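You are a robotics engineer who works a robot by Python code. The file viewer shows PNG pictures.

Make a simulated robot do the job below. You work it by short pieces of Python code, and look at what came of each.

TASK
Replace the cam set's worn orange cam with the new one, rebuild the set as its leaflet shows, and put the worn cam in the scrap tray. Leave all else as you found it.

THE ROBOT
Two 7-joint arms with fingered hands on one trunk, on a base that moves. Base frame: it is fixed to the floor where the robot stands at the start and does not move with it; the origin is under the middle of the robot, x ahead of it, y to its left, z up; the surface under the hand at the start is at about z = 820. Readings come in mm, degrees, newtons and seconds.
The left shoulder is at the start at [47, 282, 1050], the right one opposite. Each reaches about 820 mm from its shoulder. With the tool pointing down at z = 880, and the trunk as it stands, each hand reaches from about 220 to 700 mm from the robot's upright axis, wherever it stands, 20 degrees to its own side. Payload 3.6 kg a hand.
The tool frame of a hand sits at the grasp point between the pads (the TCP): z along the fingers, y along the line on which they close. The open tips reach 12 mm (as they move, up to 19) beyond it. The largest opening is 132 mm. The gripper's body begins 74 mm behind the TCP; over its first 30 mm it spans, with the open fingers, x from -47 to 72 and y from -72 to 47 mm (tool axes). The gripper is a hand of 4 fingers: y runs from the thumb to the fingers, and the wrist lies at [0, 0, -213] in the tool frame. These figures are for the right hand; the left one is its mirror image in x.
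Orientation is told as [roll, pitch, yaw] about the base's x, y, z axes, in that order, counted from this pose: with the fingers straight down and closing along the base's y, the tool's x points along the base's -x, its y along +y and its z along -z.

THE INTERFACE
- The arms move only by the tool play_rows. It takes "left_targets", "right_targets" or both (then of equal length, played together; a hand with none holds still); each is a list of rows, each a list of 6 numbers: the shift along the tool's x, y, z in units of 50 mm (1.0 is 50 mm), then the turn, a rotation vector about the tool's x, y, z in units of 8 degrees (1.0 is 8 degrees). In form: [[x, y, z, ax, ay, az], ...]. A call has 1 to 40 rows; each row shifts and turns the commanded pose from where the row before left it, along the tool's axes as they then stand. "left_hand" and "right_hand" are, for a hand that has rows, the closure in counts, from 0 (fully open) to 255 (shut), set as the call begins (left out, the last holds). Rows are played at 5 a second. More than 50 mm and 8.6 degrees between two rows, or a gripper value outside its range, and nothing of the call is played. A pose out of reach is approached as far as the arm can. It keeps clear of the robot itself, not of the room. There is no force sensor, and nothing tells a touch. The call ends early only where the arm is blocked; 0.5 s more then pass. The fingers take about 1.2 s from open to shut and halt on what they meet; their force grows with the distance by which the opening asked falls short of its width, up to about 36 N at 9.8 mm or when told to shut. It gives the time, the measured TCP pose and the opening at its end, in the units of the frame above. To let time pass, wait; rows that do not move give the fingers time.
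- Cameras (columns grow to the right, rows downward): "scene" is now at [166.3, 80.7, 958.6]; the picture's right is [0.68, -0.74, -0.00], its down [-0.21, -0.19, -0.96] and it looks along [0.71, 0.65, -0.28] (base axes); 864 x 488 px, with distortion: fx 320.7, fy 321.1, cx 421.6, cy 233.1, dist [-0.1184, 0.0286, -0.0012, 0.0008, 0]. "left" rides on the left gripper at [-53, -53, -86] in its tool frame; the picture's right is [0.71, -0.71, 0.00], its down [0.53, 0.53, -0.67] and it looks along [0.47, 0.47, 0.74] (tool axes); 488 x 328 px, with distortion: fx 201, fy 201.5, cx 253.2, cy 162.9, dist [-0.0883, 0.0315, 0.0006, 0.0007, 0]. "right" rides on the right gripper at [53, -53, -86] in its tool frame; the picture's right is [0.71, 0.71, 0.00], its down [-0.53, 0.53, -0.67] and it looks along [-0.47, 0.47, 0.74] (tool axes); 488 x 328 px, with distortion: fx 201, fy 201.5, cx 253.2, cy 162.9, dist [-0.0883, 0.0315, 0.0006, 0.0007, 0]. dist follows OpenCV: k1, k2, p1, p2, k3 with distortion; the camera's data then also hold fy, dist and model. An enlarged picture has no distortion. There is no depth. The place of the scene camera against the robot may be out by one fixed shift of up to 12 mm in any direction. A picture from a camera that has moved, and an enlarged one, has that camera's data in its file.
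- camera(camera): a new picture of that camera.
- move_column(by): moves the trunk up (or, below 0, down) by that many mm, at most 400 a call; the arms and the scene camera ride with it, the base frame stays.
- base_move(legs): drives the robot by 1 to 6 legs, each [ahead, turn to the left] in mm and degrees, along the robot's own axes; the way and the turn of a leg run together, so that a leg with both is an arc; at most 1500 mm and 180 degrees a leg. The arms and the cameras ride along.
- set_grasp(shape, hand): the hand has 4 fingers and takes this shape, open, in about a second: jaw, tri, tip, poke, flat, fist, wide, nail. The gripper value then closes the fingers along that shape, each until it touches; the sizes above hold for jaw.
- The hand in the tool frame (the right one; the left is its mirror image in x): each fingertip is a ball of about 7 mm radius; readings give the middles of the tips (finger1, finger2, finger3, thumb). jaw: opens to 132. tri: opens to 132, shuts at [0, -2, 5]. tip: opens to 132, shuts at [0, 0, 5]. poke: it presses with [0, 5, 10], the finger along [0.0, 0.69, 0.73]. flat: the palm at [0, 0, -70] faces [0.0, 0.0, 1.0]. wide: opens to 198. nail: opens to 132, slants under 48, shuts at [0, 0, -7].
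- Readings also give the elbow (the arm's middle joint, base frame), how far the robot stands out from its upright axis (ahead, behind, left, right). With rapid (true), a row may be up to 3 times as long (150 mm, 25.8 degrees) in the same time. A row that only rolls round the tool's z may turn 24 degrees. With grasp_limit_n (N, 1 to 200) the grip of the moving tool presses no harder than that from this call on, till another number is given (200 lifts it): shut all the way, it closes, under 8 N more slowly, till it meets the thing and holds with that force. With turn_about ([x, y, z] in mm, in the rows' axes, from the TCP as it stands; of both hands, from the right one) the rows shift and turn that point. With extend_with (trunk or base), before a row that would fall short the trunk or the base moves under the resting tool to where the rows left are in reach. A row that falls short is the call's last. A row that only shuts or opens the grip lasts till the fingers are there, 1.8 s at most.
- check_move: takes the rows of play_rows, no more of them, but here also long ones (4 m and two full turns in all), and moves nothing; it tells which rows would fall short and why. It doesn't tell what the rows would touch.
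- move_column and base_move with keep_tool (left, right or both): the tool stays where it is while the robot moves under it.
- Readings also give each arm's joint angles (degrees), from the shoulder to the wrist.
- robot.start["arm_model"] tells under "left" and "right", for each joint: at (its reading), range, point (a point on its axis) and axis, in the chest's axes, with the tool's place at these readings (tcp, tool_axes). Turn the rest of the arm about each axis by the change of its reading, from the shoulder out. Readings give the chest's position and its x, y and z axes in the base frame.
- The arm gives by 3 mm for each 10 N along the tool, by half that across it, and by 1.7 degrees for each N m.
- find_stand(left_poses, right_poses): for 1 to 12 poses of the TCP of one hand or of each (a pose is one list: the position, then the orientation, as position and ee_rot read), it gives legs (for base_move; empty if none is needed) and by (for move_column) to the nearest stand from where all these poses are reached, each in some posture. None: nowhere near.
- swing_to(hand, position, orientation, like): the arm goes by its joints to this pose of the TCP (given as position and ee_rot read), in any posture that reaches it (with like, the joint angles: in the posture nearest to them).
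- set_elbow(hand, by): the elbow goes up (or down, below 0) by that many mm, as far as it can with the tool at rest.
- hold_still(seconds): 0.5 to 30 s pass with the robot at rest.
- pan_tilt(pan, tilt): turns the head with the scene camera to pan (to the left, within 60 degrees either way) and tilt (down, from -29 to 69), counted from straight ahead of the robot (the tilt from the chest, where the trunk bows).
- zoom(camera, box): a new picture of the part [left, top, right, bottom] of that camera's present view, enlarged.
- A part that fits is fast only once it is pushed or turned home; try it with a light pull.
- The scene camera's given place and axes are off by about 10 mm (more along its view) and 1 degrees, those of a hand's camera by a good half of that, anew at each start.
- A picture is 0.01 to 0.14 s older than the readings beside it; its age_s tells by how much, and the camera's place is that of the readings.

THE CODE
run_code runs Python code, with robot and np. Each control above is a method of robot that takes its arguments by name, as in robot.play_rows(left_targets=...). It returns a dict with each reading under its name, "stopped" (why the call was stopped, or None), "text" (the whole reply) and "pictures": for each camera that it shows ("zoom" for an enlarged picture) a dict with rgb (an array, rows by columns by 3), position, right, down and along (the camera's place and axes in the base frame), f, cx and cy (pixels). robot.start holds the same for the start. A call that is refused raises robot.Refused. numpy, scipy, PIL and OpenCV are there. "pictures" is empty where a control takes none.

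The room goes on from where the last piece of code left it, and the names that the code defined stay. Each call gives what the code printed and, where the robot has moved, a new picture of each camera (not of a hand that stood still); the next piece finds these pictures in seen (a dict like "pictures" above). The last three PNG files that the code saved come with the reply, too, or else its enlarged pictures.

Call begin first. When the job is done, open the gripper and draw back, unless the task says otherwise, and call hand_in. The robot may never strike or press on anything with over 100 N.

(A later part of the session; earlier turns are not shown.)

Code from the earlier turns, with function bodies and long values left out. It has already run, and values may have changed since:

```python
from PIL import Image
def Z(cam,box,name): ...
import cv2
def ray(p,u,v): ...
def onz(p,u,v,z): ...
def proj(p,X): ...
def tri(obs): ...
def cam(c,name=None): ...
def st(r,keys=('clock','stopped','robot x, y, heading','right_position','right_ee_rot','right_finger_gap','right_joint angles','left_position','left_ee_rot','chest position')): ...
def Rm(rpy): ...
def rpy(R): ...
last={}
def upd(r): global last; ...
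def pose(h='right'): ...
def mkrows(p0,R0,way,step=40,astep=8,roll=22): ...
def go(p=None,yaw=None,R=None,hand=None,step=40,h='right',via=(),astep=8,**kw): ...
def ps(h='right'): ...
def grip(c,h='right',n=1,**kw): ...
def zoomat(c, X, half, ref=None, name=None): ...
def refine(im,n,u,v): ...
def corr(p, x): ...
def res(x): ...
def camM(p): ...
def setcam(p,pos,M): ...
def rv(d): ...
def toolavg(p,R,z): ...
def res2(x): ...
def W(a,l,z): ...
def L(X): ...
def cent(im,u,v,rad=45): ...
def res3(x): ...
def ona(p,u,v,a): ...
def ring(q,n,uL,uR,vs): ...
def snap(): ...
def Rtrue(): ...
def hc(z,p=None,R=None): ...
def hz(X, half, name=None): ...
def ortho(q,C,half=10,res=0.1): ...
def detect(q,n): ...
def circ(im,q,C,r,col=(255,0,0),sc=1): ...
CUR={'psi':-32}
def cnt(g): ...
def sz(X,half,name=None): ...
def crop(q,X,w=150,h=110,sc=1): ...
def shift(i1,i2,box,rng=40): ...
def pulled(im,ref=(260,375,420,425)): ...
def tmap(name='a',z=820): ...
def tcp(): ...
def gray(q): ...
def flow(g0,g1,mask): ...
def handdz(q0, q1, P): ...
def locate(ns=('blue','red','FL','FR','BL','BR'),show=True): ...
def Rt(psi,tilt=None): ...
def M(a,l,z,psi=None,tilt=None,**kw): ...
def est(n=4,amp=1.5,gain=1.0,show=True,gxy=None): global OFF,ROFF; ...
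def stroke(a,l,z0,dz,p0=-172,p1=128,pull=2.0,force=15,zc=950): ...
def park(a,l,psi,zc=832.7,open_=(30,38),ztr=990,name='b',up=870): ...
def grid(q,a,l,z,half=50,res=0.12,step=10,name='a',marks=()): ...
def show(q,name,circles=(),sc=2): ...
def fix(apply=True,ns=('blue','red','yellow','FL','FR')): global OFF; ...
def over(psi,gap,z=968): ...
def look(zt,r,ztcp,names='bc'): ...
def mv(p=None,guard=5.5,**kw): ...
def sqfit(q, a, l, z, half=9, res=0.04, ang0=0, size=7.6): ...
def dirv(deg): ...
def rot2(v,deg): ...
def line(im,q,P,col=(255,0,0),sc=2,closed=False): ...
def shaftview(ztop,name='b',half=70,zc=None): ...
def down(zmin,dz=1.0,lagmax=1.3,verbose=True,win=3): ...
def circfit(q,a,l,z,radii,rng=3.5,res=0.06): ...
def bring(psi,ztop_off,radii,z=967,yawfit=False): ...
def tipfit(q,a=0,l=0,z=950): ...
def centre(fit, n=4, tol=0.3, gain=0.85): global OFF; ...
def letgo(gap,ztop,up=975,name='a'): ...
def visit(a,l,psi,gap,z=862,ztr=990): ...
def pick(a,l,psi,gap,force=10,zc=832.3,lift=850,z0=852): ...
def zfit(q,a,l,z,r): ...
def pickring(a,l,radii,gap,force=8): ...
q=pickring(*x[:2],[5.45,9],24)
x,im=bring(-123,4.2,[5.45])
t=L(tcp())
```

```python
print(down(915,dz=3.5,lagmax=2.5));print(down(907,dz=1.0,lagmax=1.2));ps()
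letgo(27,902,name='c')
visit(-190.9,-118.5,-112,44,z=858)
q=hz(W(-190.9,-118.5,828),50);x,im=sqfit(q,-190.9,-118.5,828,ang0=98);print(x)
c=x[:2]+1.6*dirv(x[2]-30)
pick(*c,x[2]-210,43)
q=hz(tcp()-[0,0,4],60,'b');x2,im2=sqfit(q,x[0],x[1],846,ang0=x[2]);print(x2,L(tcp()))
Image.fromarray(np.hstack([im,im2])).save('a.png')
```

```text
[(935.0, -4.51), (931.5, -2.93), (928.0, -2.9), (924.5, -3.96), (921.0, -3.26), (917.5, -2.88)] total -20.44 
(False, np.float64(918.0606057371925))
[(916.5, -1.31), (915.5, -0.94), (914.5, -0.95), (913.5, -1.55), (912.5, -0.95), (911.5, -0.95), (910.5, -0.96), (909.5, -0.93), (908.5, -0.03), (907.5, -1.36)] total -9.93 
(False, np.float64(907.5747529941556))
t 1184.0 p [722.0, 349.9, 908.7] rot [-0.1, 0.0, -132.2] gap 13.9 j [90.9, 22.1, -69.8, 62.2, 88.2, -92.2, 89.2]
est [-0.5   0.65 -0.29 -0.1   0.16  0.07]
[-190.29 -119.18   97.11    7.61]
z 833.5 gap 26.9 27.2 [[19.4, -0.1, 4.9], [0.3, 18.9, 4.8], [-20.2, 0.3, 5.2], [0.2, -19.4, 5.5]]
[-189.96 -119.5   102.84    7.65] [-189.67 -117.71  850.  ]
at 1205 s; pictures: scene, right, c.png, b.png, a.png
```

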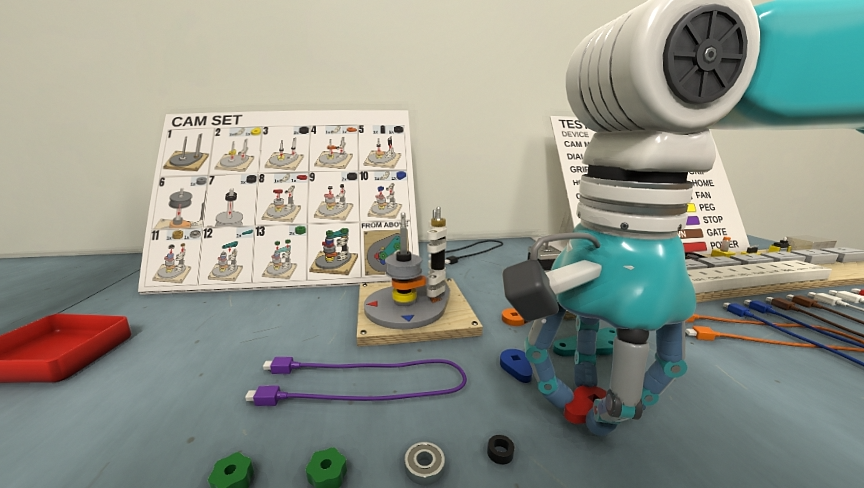

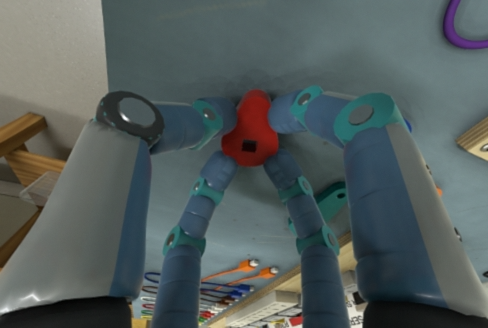

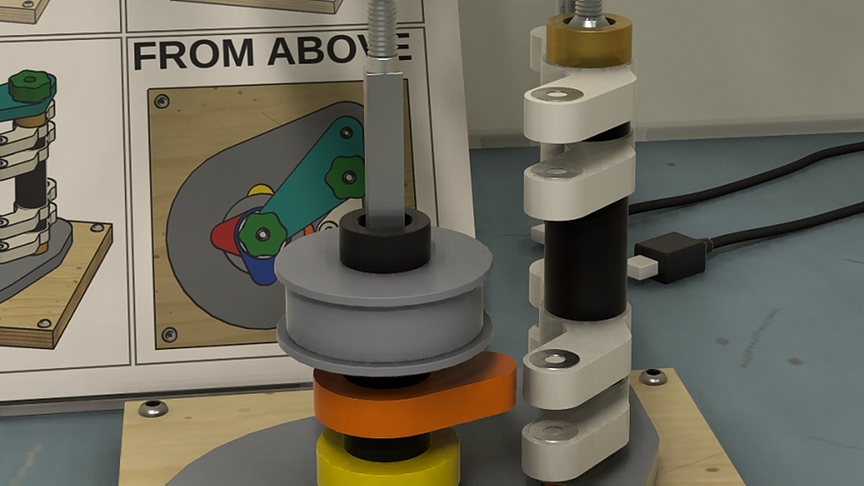

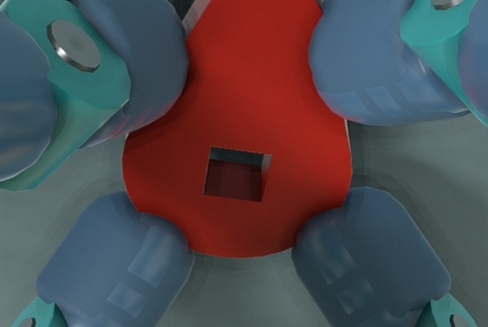

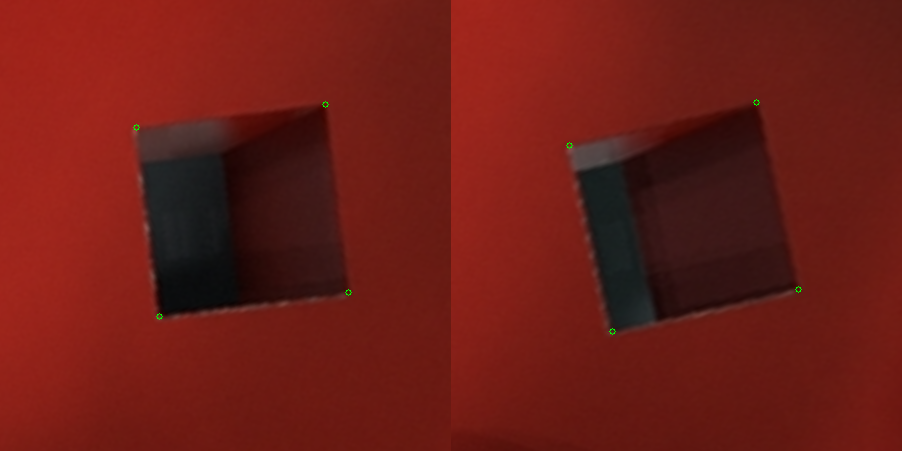

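```python
def bringcam(x2,nose,ztop=-4):
    t=L(tcp());dpsi=nose-x2[2];hoff=rot2(x2[:2]-t[:2],dpsi);psi=CUR['psi']+dpsi;print(hoff,psi)
    M(t[0],t[1],990,step=20);M(*-hoff,990,psi,step=20);M(*-hoff,972);est(6);M(*-hoff,972);fix();M(*-hoff,967,settle=2)
    q=shaftview(967+ztop);x3,im=sqfit(q,0,0,967+ztop,ang0=nose);print(x3);sz(W(0,-5,950),72,'c');locate(('blue','red','yellow','FL','BL'))
    return hoff,psi,x3
hoff,psi,x3=bringcam(x2,90)
```

```text
[-0.68 -1.68] -125.73050204127628
est [ 0.13 -0.74 -0.11 -0.21 -0.35  0.03]
[('blue', [0.27, -0.13]), ('red', [0.29, -0.21]), ('yellow', [0.22, -0.26])]
[ 0.12 -0.07 90.4   7.64]
[('blue', [-0.49, -0.29]), ('red', [-0.54, -0.41]), ('yellow', [-0.63, -0.46]), ('BL', [0.27, -0.43])]
at 1219 s; pictures: scene, right, b.png, c.png
```

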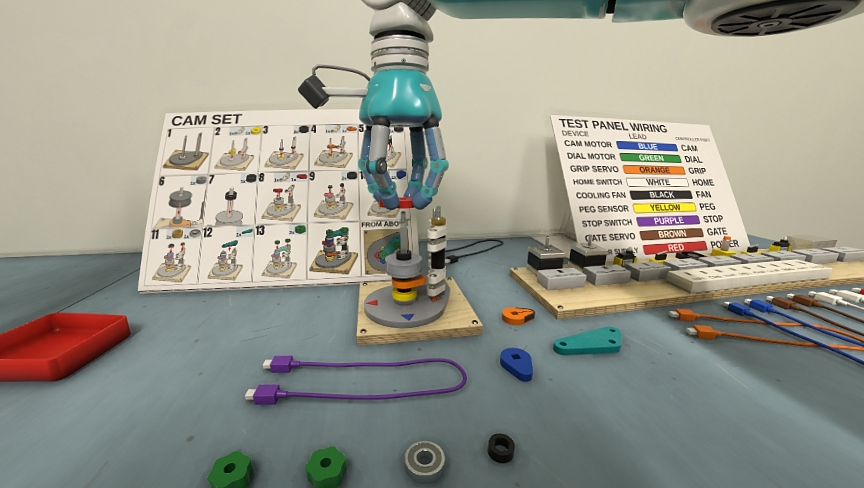

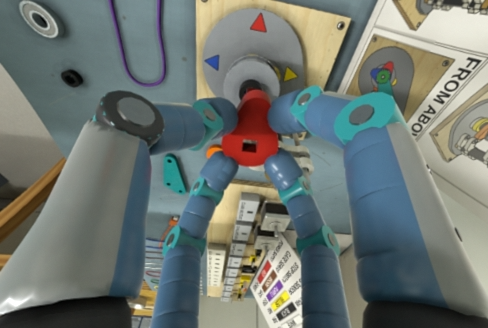

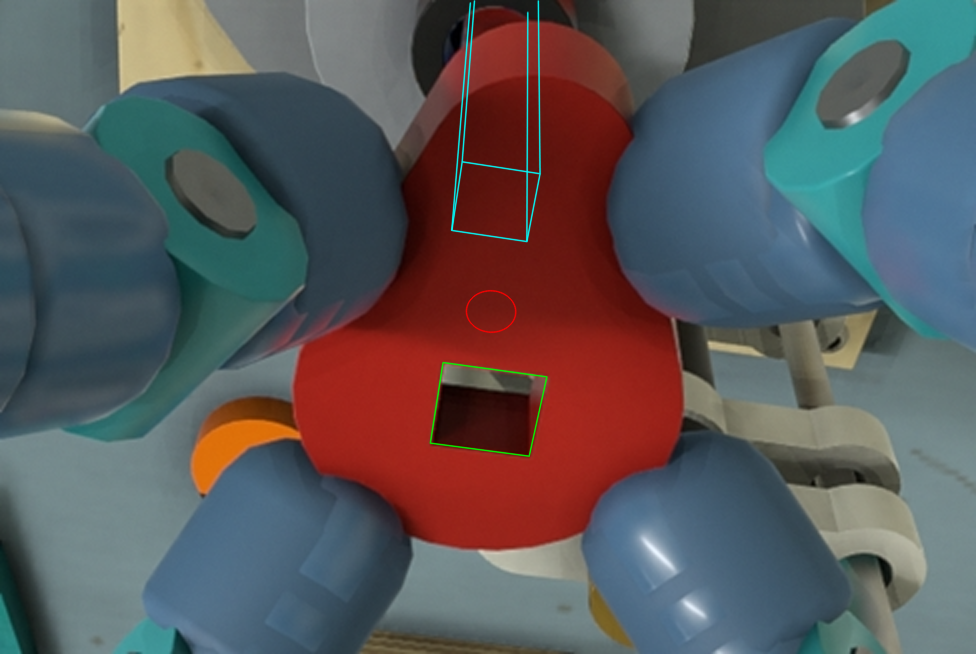

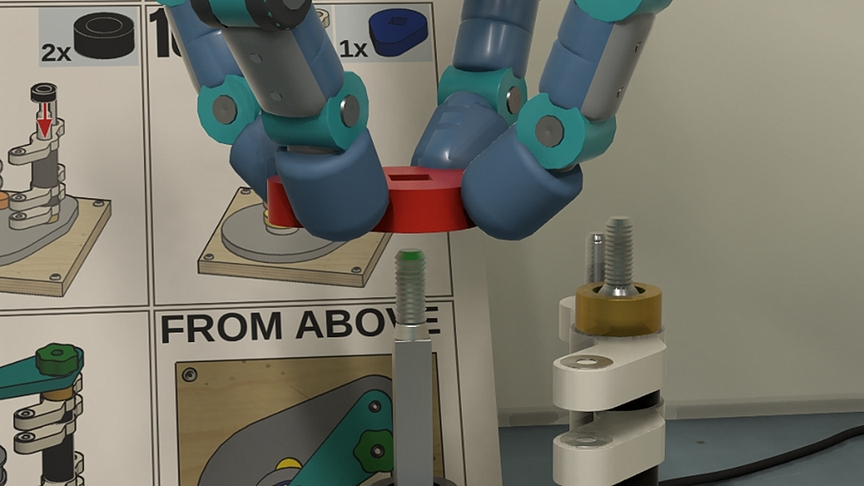

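```python
M(-hoff[0]-0.3,-hoff[1],966,settle=2)
s_,z=down(954,dz=1.5,lagmax=1.8);assert not s_
centre(lambda q:sqfit(q,0,0,tcp()[2]-4,ang0=90),n=2,tol=0.45,gain=0.7)
s_,z=down(938,dz=1.5,lagmax=1.8);assert not s_
s_,z=down(921,dz=3,lagmax=2.3);assert not s_
print(down(912,dz=1,lagmax=1.2));ps()
hz(W(0,0,912),70,'b');sz(W(0,-5,915),72,'c');
```

```text
[(964.5, -1.34), (963.0, -1.31), (961.5, -2.07), (960.0, -1.28), (958.5, -0.97), (957.0, -1.96), (955.5, -1.32), (954.0, -1.4)] total -11.64 
hole [-0.28 -0.1  90.44  7.64] tip [-0.56  1.29  1.05] d [-0.28  1.39]
hole [-0.46  0.89 90.18  7.64] tip [0.43 0.13 1.07] d [ 0.9  -0.76]
[(952.5, -0.94), (951.0, -1.89), (949.5, -1.06), (948.0, -1.36), (946.5, -1.34), (945.0, -1.69), (943.5, -0.87), (942.0, -1.02), (940.5, -2.24), (939.0, -0.97)] total -13.4 
[(936.0, -3.43), (933.0, -2.95), (930.0, -2.96), (927.0, -2.91), (924.0, -2.95), (921.0, -3.04)] total -18.24 
[(920.0, -0.93), (919.0, -0.9), (918.0, -0.94), (917.0, -0.98), (916.0, -0.93), (915.0, -0.98), (914.0, -0.91), (913.0, -0.67), (912.0, -0.29)] total -7.53 
(False, np.float64(913.4708960141104))
t 1258.5 p [723.2, 351.0, 913.7] rot [-0.1, -0.1, -135.3] gap 28.0 j [92.0, 21.8, -70.2, 61.1, 89.2, -92.6, 91.8]
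at 1258 s; pictures: scene, right, a.png, b.png, c.png
```

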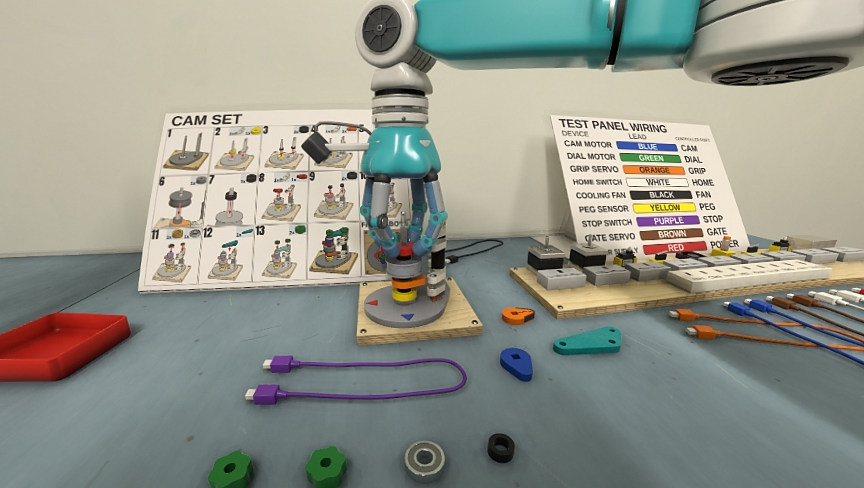

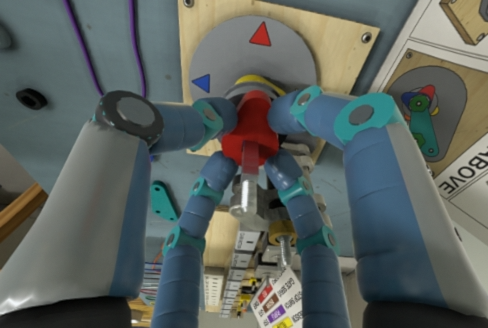

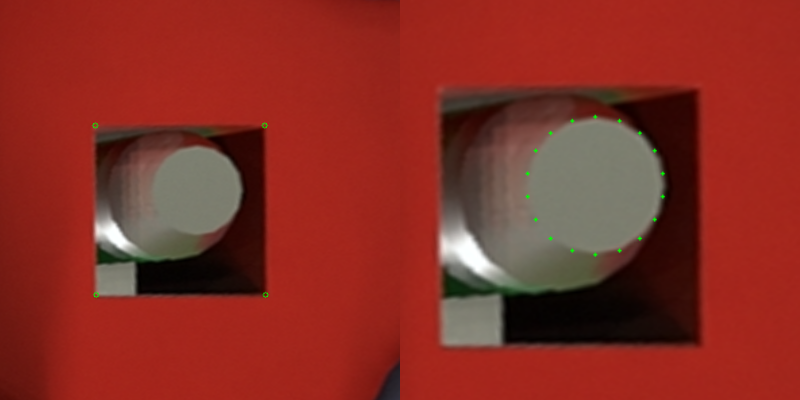

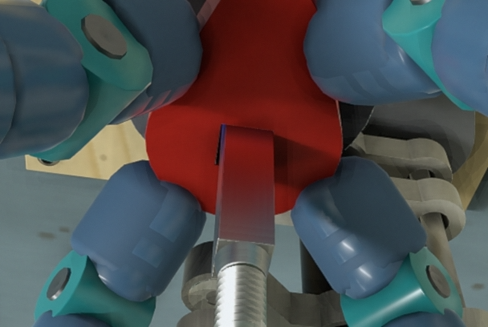

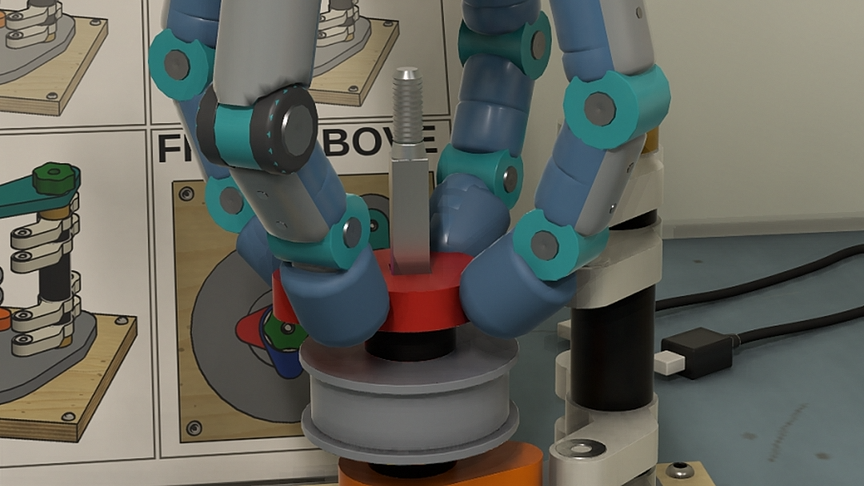

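```python
t=L(tcp());M(t[0],t[1],913)
letgo(40,910,name='c')
M(-198,-45,990,-123,hand=cnt(28));M(-198,-45,862,step=25)
q=pickring(-198,-45,[5.45,9],24)
```

```text
est [ 0.92  0.26 -0.05  0.17  0.04 -0.12]
[-198.3   -45.14    0.98]
[(835.0, -1.32), (834.0, -1.11), (833.0, -1.3), (832.0, -0.12)] total -3.85 STALL
gap 14.2 14.1 [[12.9, 0.1, 5.3], [0.5, 12.7, 5.5], [-13.1, 0.4, 4.8], [-0.6, -13.0, 4.8]]
at 1283 s; pictures: scene, right, c.png, a.png, b.png
```

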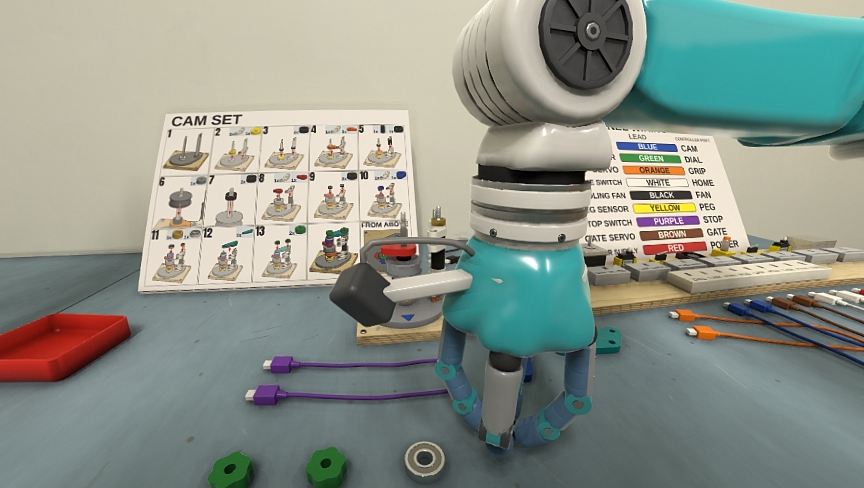

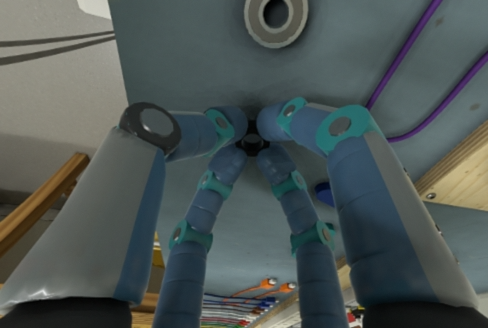

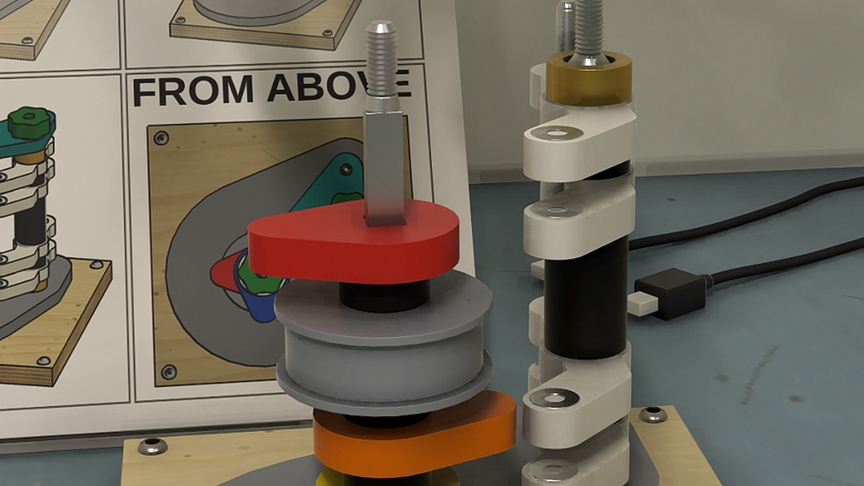

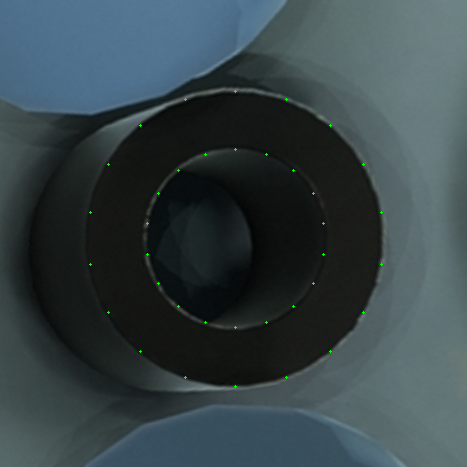

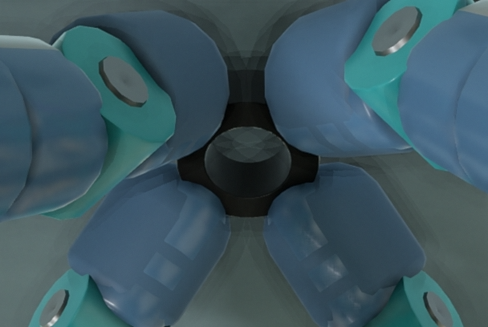

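```python
x,im=bring(-126,4.2,[5.45])
t=L(tcp());M(t[0],t[1],962,step=2);M(t[0],t[1],953.5,step=1.5,settle=2);est(gxy=0);t=L(tcp());M(t[0],t[1],953.5)
centre(lambda q:circfit(q,0,0,tcp()[2]-4.2,[5.45]),gain=0.6,tol=0.35)
s_,z=down(938,dz=1.5,lagmax=1.6);ps()
hz(W(0,0,937),50,'b');sz(W(0,-5,935),72,'c');
```

```text
est [ 0.58 -0.41  0.78 -0.21  0.07  0.2 ]
[('blue', [1.0, -0.1]), ('red', [1.01, -0.02]), ('yellow', [1.13, -0.15])]
hole [0.64 0.41 0.99] gap 13.3
est [-0.1   0.01 -0.34  0.14  0.14 -0.  ]
hole [-0.14  0.11  1.  ] tip [-0.27  0.42  1.05] d [-0.13  0.31]
[(952.0, -1.35), (950.5, -1.0), (949.0, -1.91), (947.5, -1.06), (946.0, -2.3), (944.5, -0.95), (943.0, -1.95), (941.5, -1.86), (940.0, -0.9), (938.5, -2.33)] total -15.6 
t 1316.5 p [720.4, 349.6, 938.3] rot [-0.2, 0.0, -135.4] gap 13.8 j [91.8, 22.0, -66.4, 61.4, 87.5, -95.9, 92.0]
at 1316 s; pictures: scene, right, a.png, b.png, c.png
```

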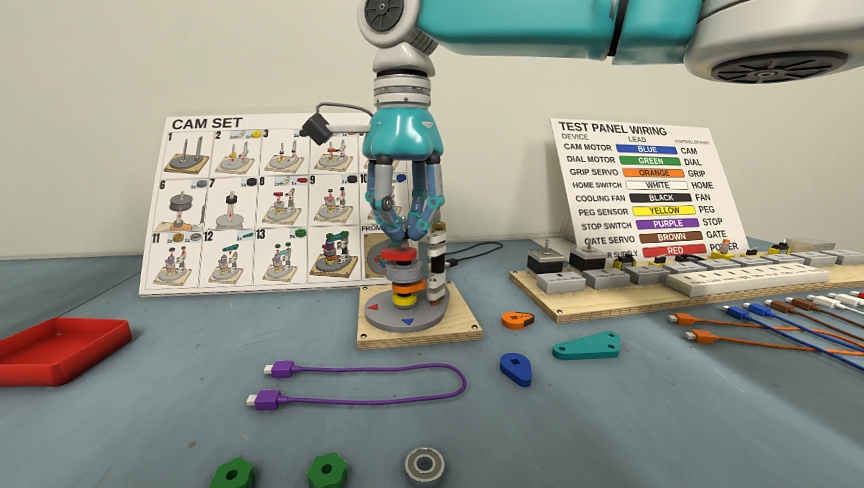

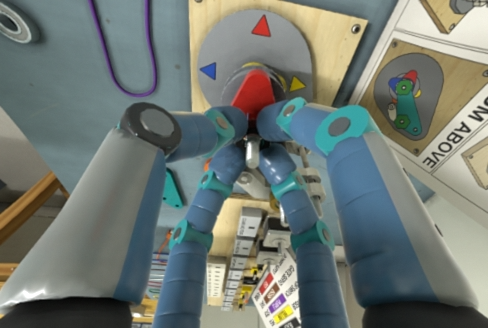

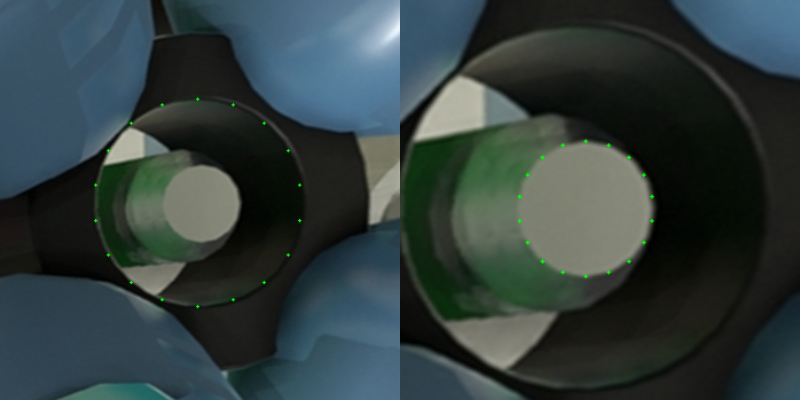

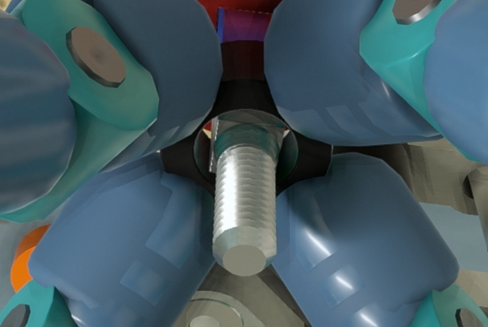

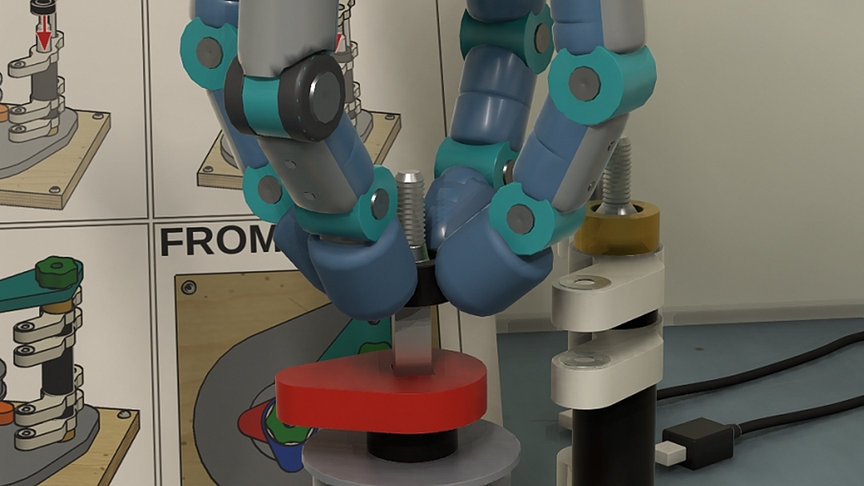

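```python
print(down(924.4,dz=2,lagmax=1.8));ps()
letgo(27,918,name='c')
visit(-110.6,-94.8,-134,42,z=858)
q=hz(W(-110.6,-94.8,828),50);x,im=sqfit(q,-110.6,-94.8,828,ang0=181);print(x)
c=x[:2]+0.6*dirv(x[2])
pick(*c,x[2]-315,42)
q=hz(tcp()-[0,0,4],60,'b');x2,im2=sqfit(q,x[0],x[1],846,ang0=x[2]);print(x2,L(tcp()))
Image.fromarray(np.hstack([im,im2])).save('a.png')
```

```text
[(936.5, -1.27), (934.5, -0.97), (932.5, -3.08), (930.5, -1.9), (928.5, -1.37), (926.5, -2.82), (924.5, -1.99)] total -13.4 
(False, np.float64(925.1020390339913))
t 1324.2 p [721.4, 349.0, 925.1] rot [-0.2, 0.0, -135.4] gap 13.6 j [90.6, 21.7, -66.8, 61.6, 86.6, -94.8, 91.9]
est [ 0.68  0.79  0.21  0.18 -0.24  0.  ]
[-109.29  -94.93  180.76    7.65]
z 832.5 gap 26.0 26.0 [[17.4, 0.1, 4.5], [-0.2, 19.4, 5.3], [-20.1, 0.4, 5.3], [0.1, -19.2, 5.3]]
[-109.37  -95.08  180.41    7.55] [-109.89  -94.94  850.  ]
at 1344 s; pictures: scene, right, c.png, b.png, a.png
```

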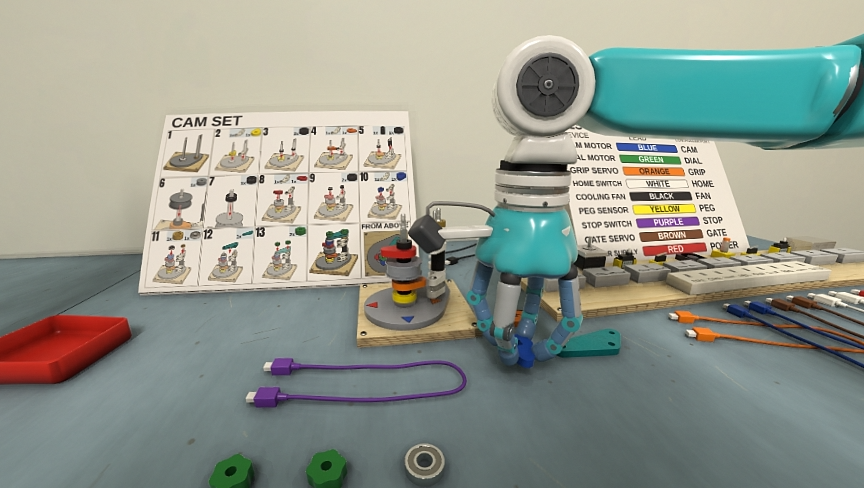

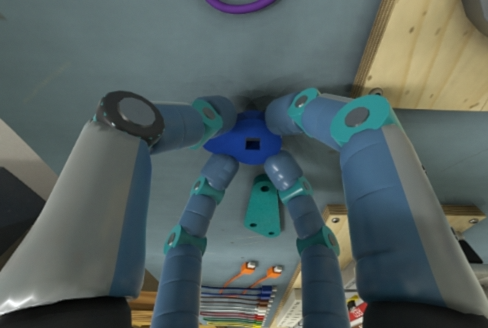

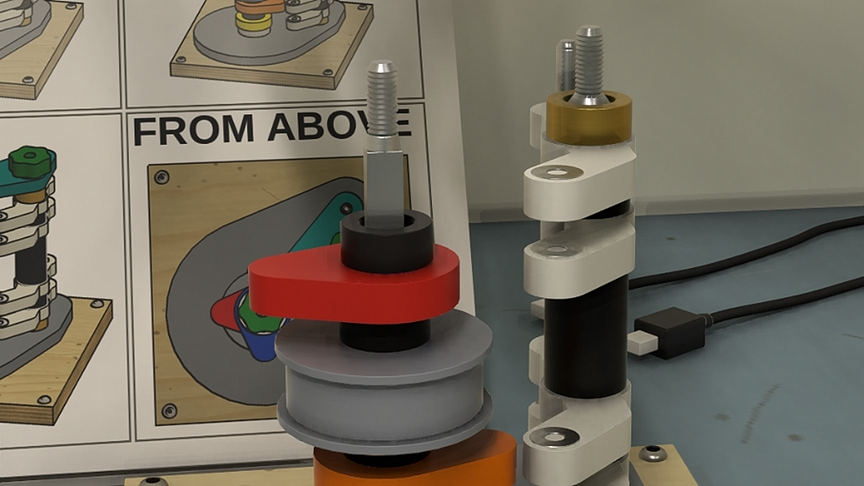

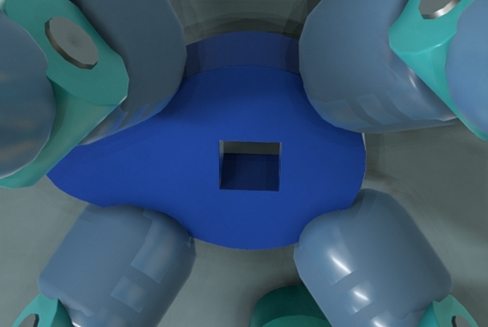

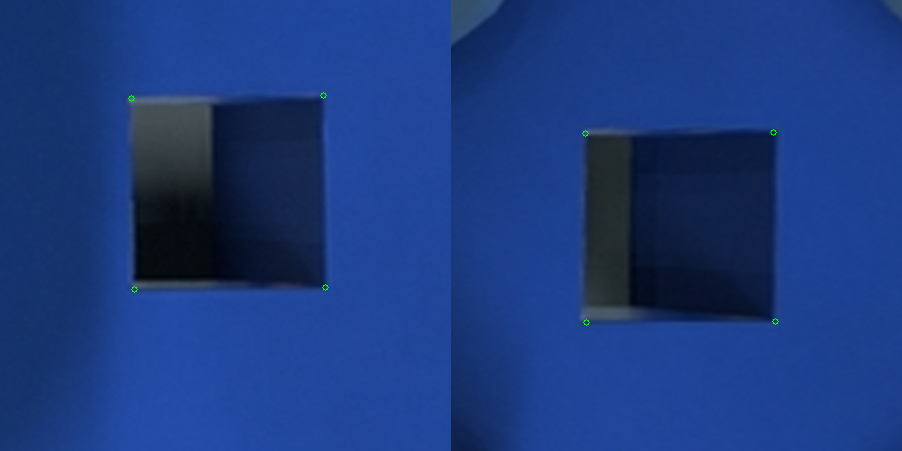

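```python
hoff,psi,x3=bringcam(x2,180,-4.4)
assert np.abs(x3[:2]).max()<0.8 and abs(x3[2]-180)<1.5
fix();M(*-hoff,965,settle=2)
s_,z=down(954,dz=1.5,lagmax=1.8);assert not s_
centre(lambda q:sqfit(q,0,0,tcp()[2]-4.4,ang0=180),n=2,tol=0.45,gain=0.6)
s_,z=down(938,dz=1.5,lagmax=1.8);assert not s_
print(down(928.5,dz=1,lagmax=1.2));ps()
hz(W(0,0,928),70,'b');sz(W(0,-5,925),72,'c');
```

```text
[ 0.52 -0.14] -134.65263580167107
est [ 0.02  0.08 -0.29 -0.48  0.15  0.14]
[('blue', [1.09, 0.09]), ('red', [1.13, -0.01]), ('yellow', [1.07, -0.05])]
[  0.52  -0.07 181.24   7.56]
[('blue', [-0.04, -0.13]), ('red', [-0.03, -0.2]), ('yellow', [-0.02, -0.37])]
[('blue', [-0.04, -0.13]), ('red', [-0.02, -0.21]), ('yellow', [-0.02, -0.37])]
[(963.5, -1.38), (962.0, -1.37), (960.5, -1.92), (959.0, -0.95), (957.5, -1.85), (956.0, -0.9), (954.5, -1.71)] total -10.07 
hole [  0.34  -0.3  179.56   7.68] tip [-0.62  1.09  1.04] d [-0.97  1.39]
hole [ -0.06   0.66 180.     7.72] tip [-1.04  0.93  1.05] d [-0.98  0.27]
[(953.0, -1.81), (951.5, -1.99), (950.0, -1.0), (948.5, -2.13), (947.0, -1.4), (945.5, -2.05), (944.0, -0.74), (942.5, -2.32), (941.0, -1.39), (939.5, -0.92), (938.0, -0.91)] total -16.65 
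[(937.0, -1.65), (936.0, -1.02), (935.0, -0.72), (934.0, -0.92), (933.0, -0.86), (932.0, -0.88), (931.0, -1.03), (930.0, -1.38), (929.0, -0.0)] total -8.46 
(False, np.float64(929.5372290442642))
t 1389.4 p [721.0, 350.1, 930.8] rot [0.0, 0.1, -144.0] gap 27.2 j [91.7, 22.3, -67.0, 62.3, 87.6, -95.1, 101.0]
at 1390 s; pictures: scene, right, a.png, b.png, c.png
```

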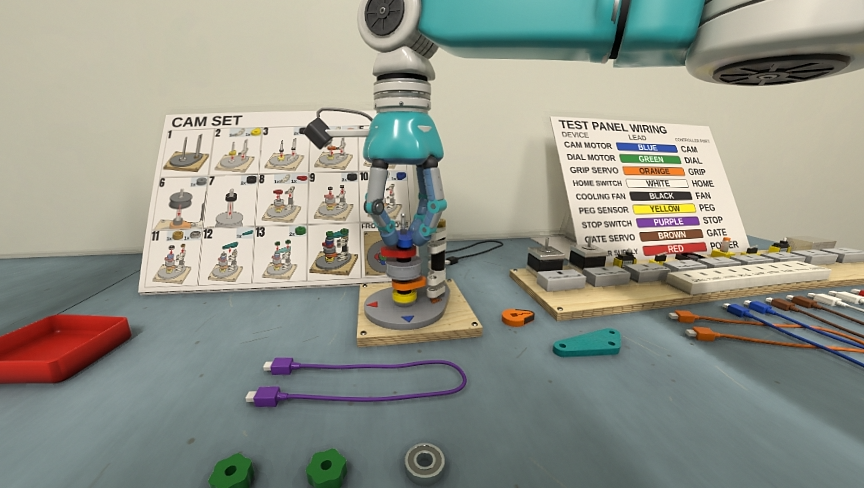

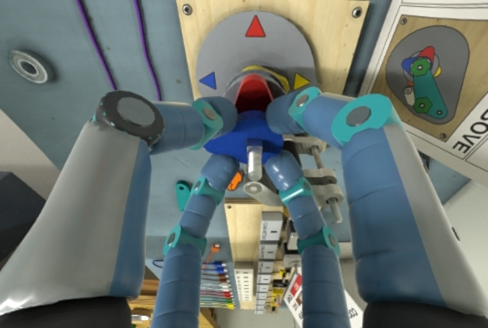

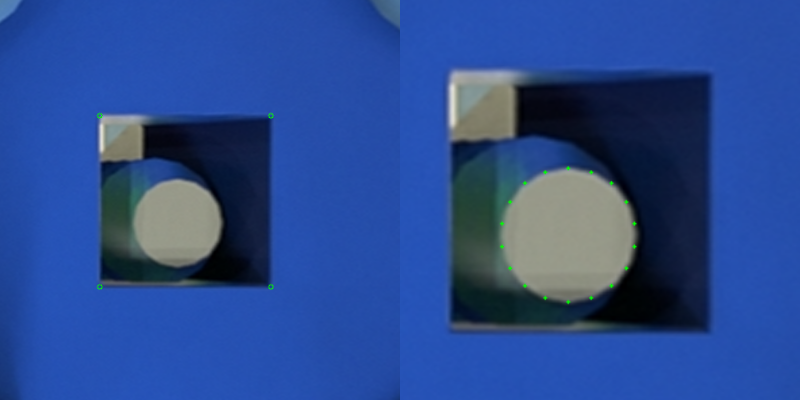

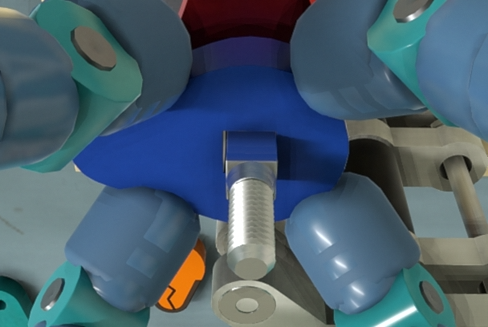

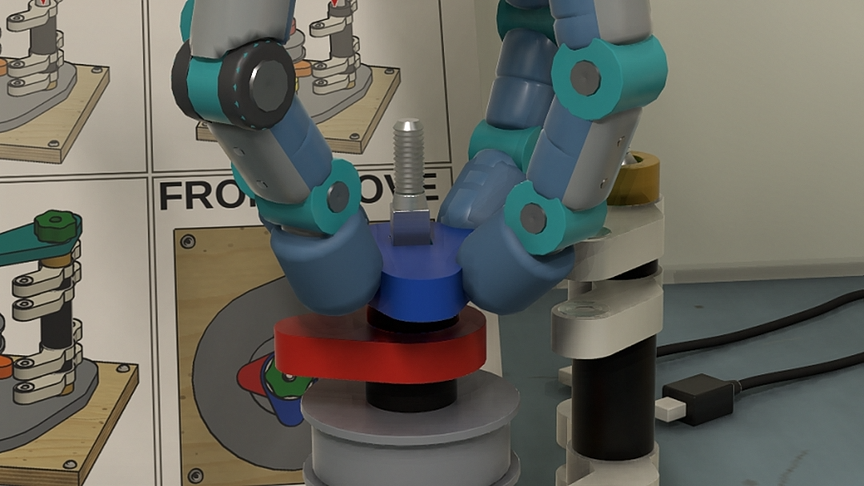

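```python
t=L(tcp());M(t[0],t[1],930)
letgo(38,926,name='c')
M(-200,9.5,990,-135,hand=cnt(38));M(-200,9.5,862,step=25)
q=pickring(-200,9.5,[5.45,7.1,13],34,force=10)
```

```text
est [-0.04  1.23  0.18  0.46  0.21  0.1 ]
[-200.39    8.51    1.  ]
[(835.0, -1.04), (834.0, -1.2), (833.0, -0.13)] total -2.36 STALL
[(832.0, -0.38), (831.0, -0.4)] total -0.78 STALL
gap 23.7 22.8 [[16.9, -0.1, 4.6], [-0.1, 16.4, 5.0], [-16.8, 0.7, 5.1], [0.0, -17.0, 3.4]]
at 1415 s; pictures: scene, right, c.png, a.png, b.png
```

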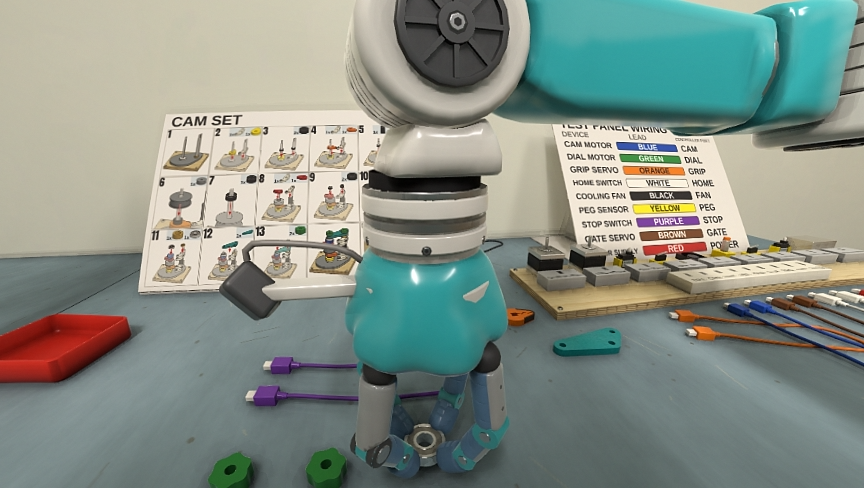

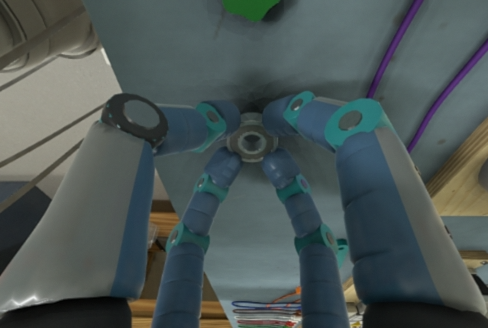

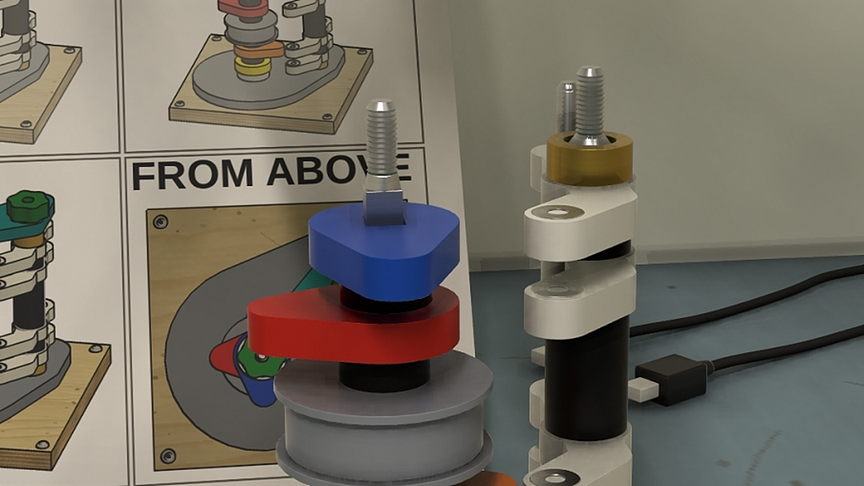

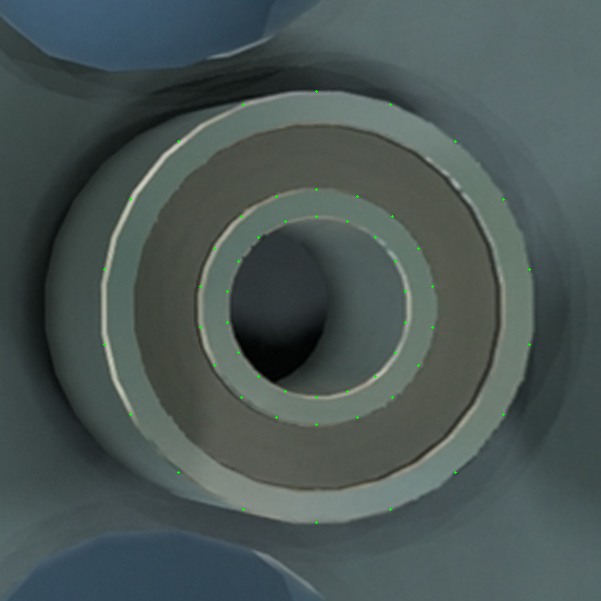

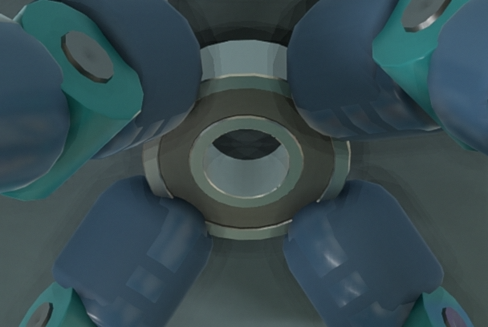

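```python
x,im=bring(-135,4.2,[5.45,7.1])
t=L(tcp());M(t[0],t[1],962,step=2);M(t[0],t[1],953.5,step=1.5,settle=2);est(gxy=0);t=L(tcp());M(t[0],t[1],953.5)
centre(lambda q:circfit(q,0,0,tcp()[2]-4.2,[5.45,7.1]),gain=0.6,tol=0.35)
s_,z=down(937.3,dz=1.0,lagmax=1.4);ps()
hz(W(0,0,937),50,'b');sz(W(0,-5,935),72,'c');
```

```text
est [-0.38 -1.12 -0.54 -0.3  -0.09 -0.08]
[('blue', [0.08, -0.69]), ('red', [-0.0, -0.67]), ('yellow', [-0.03, -0.66])]
hole [ 0.37 -0.26  1.  ] gap 23.8
est [-0.28 -0.06 -0.01  0.31 -0.27  0.  ]
hole [ 0.04 -0.12  1.  ] tip [0.21 0.3  1.08] d [0.16 0.42]
hole [0.11 0.13 1.  ] tip [ 2.88 -2.14  0.97] d [ 2.77 -2.26]
hole [ 1.83 -1.23  1.  ] tip [0.28 1.11 1.07] d [-1.55  2.34]
hole [0.85 0.16 1.  ] tip [0.17 1.93 1.14] d [-0.68  1.77]
[(952.5, -1.47), (951.5, -1.0), (950.5, -1.03), (949.5, -1.02), (948.5, -1.46), (947.5, -1.03), (946.5, -1.16), (945.5, -0.92), (944.5, -1.07), (943.5, 0.04), (942.5, -1.48), (941.5, -1.06), (940.5, -1.03), (939.5, -0.99), (938.5, -0.97), (937.5, -0.73)] total -16.38 
t 1459.7 p [722.9, 350.4, 938.9] rot [0.2, -0.2, -144.2] gap 23.7 j [94.0, 22.4, -69.0, 61.2, 90.0, -94.9, 101.1]
at 1460 s; pictures: scene, right, a.png, b.png, c.png
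```

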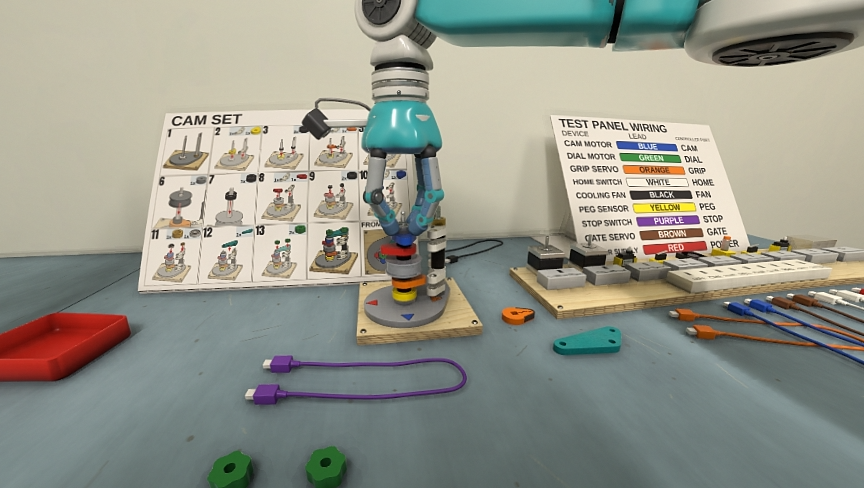

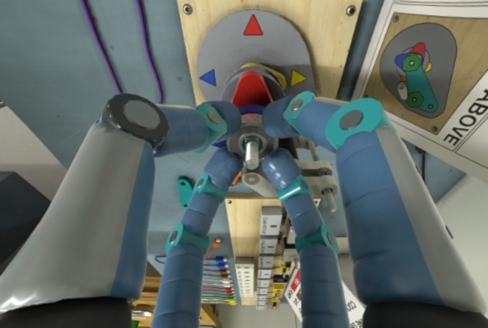

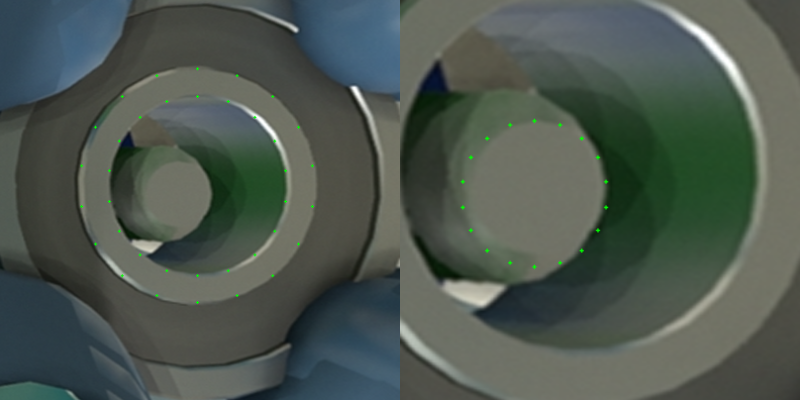

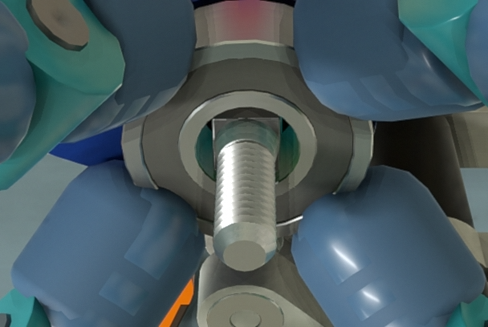

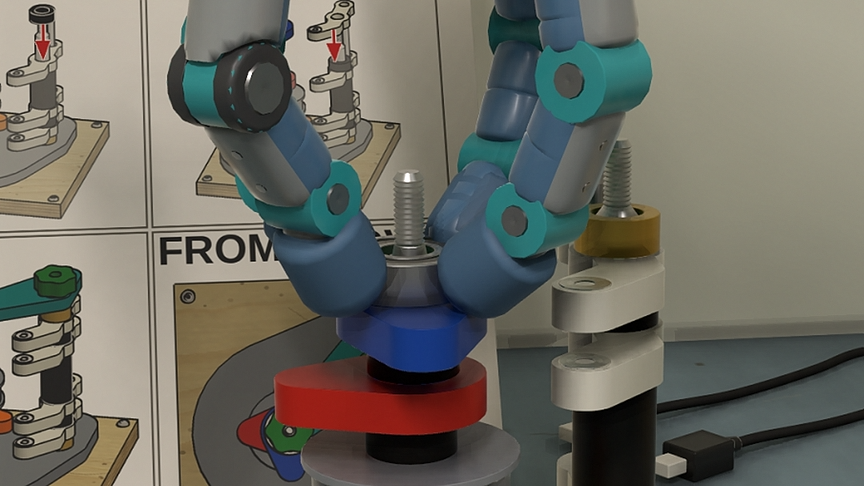

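```python
letgo(36,934,name='c')
M(-100,-190,1000,-90)
upd(robot.set_grasp(shape='tip',hand='right'))
M(-100,-190,880,hand=cnt(44),step=25);est(6);M(-100,-190,875,settle=2)
HB=np.array([[0,0],[28,-46],[52,-46.]]);RB=[3.6,3.6,3.05]
def bridgefit(guess,z,rng=2.5):
    P=[];ims=[]
    for g,r in zip(guess,RB):
        q=hz(W(*g,z),41);x,im=circfit(q,*g,z,[r],rng=rng,res=0.05);P.append(x);ims.append(cv2.resize(im,(300,300)))
    P=np.array(P);A=HB-HB.mean(0);B=P[:,:2]-P[:,:2].mean(0)
    th=np.degrees(np.arctan2((A[:,0]*B[:,1]-A[:,1]*B[:,0]).sum(),(A*B).sum()));s=np.sqrt((B**2).sum()/(A**2).sum())
    o=P[:,:2].mean(0)-rot2(HB.mean(0),th);print(P,'th',th,'scale',s,'origin',o,'res',(B-s*np.array([rot2(a,th) for a in A])).ravel())
    Image.fromarray(np.hstack(ims)).save('a.png');return o,th,s,P
o,th,s,P=bridgefit([(-99.3,-151.3),(-107.3,-204.9),(-88.7,-220.4)],828)
```

```text
est [ 0.32  1.72  0.   -0.3   0.05 -0.07]
[[ -99.2  -152.17    0.99]
 [-107.24 -205.84    0.99]
 [ -88.65 -221.42    1.01]] th -39.85097235133 scale 1.0086810858015829 origin [ -99.18 -152.51] res [-0.01 -0.01  0.    0.04  0.01 -0.03]
at 1473 s; pictures: scene, right, c.png, a.png
```

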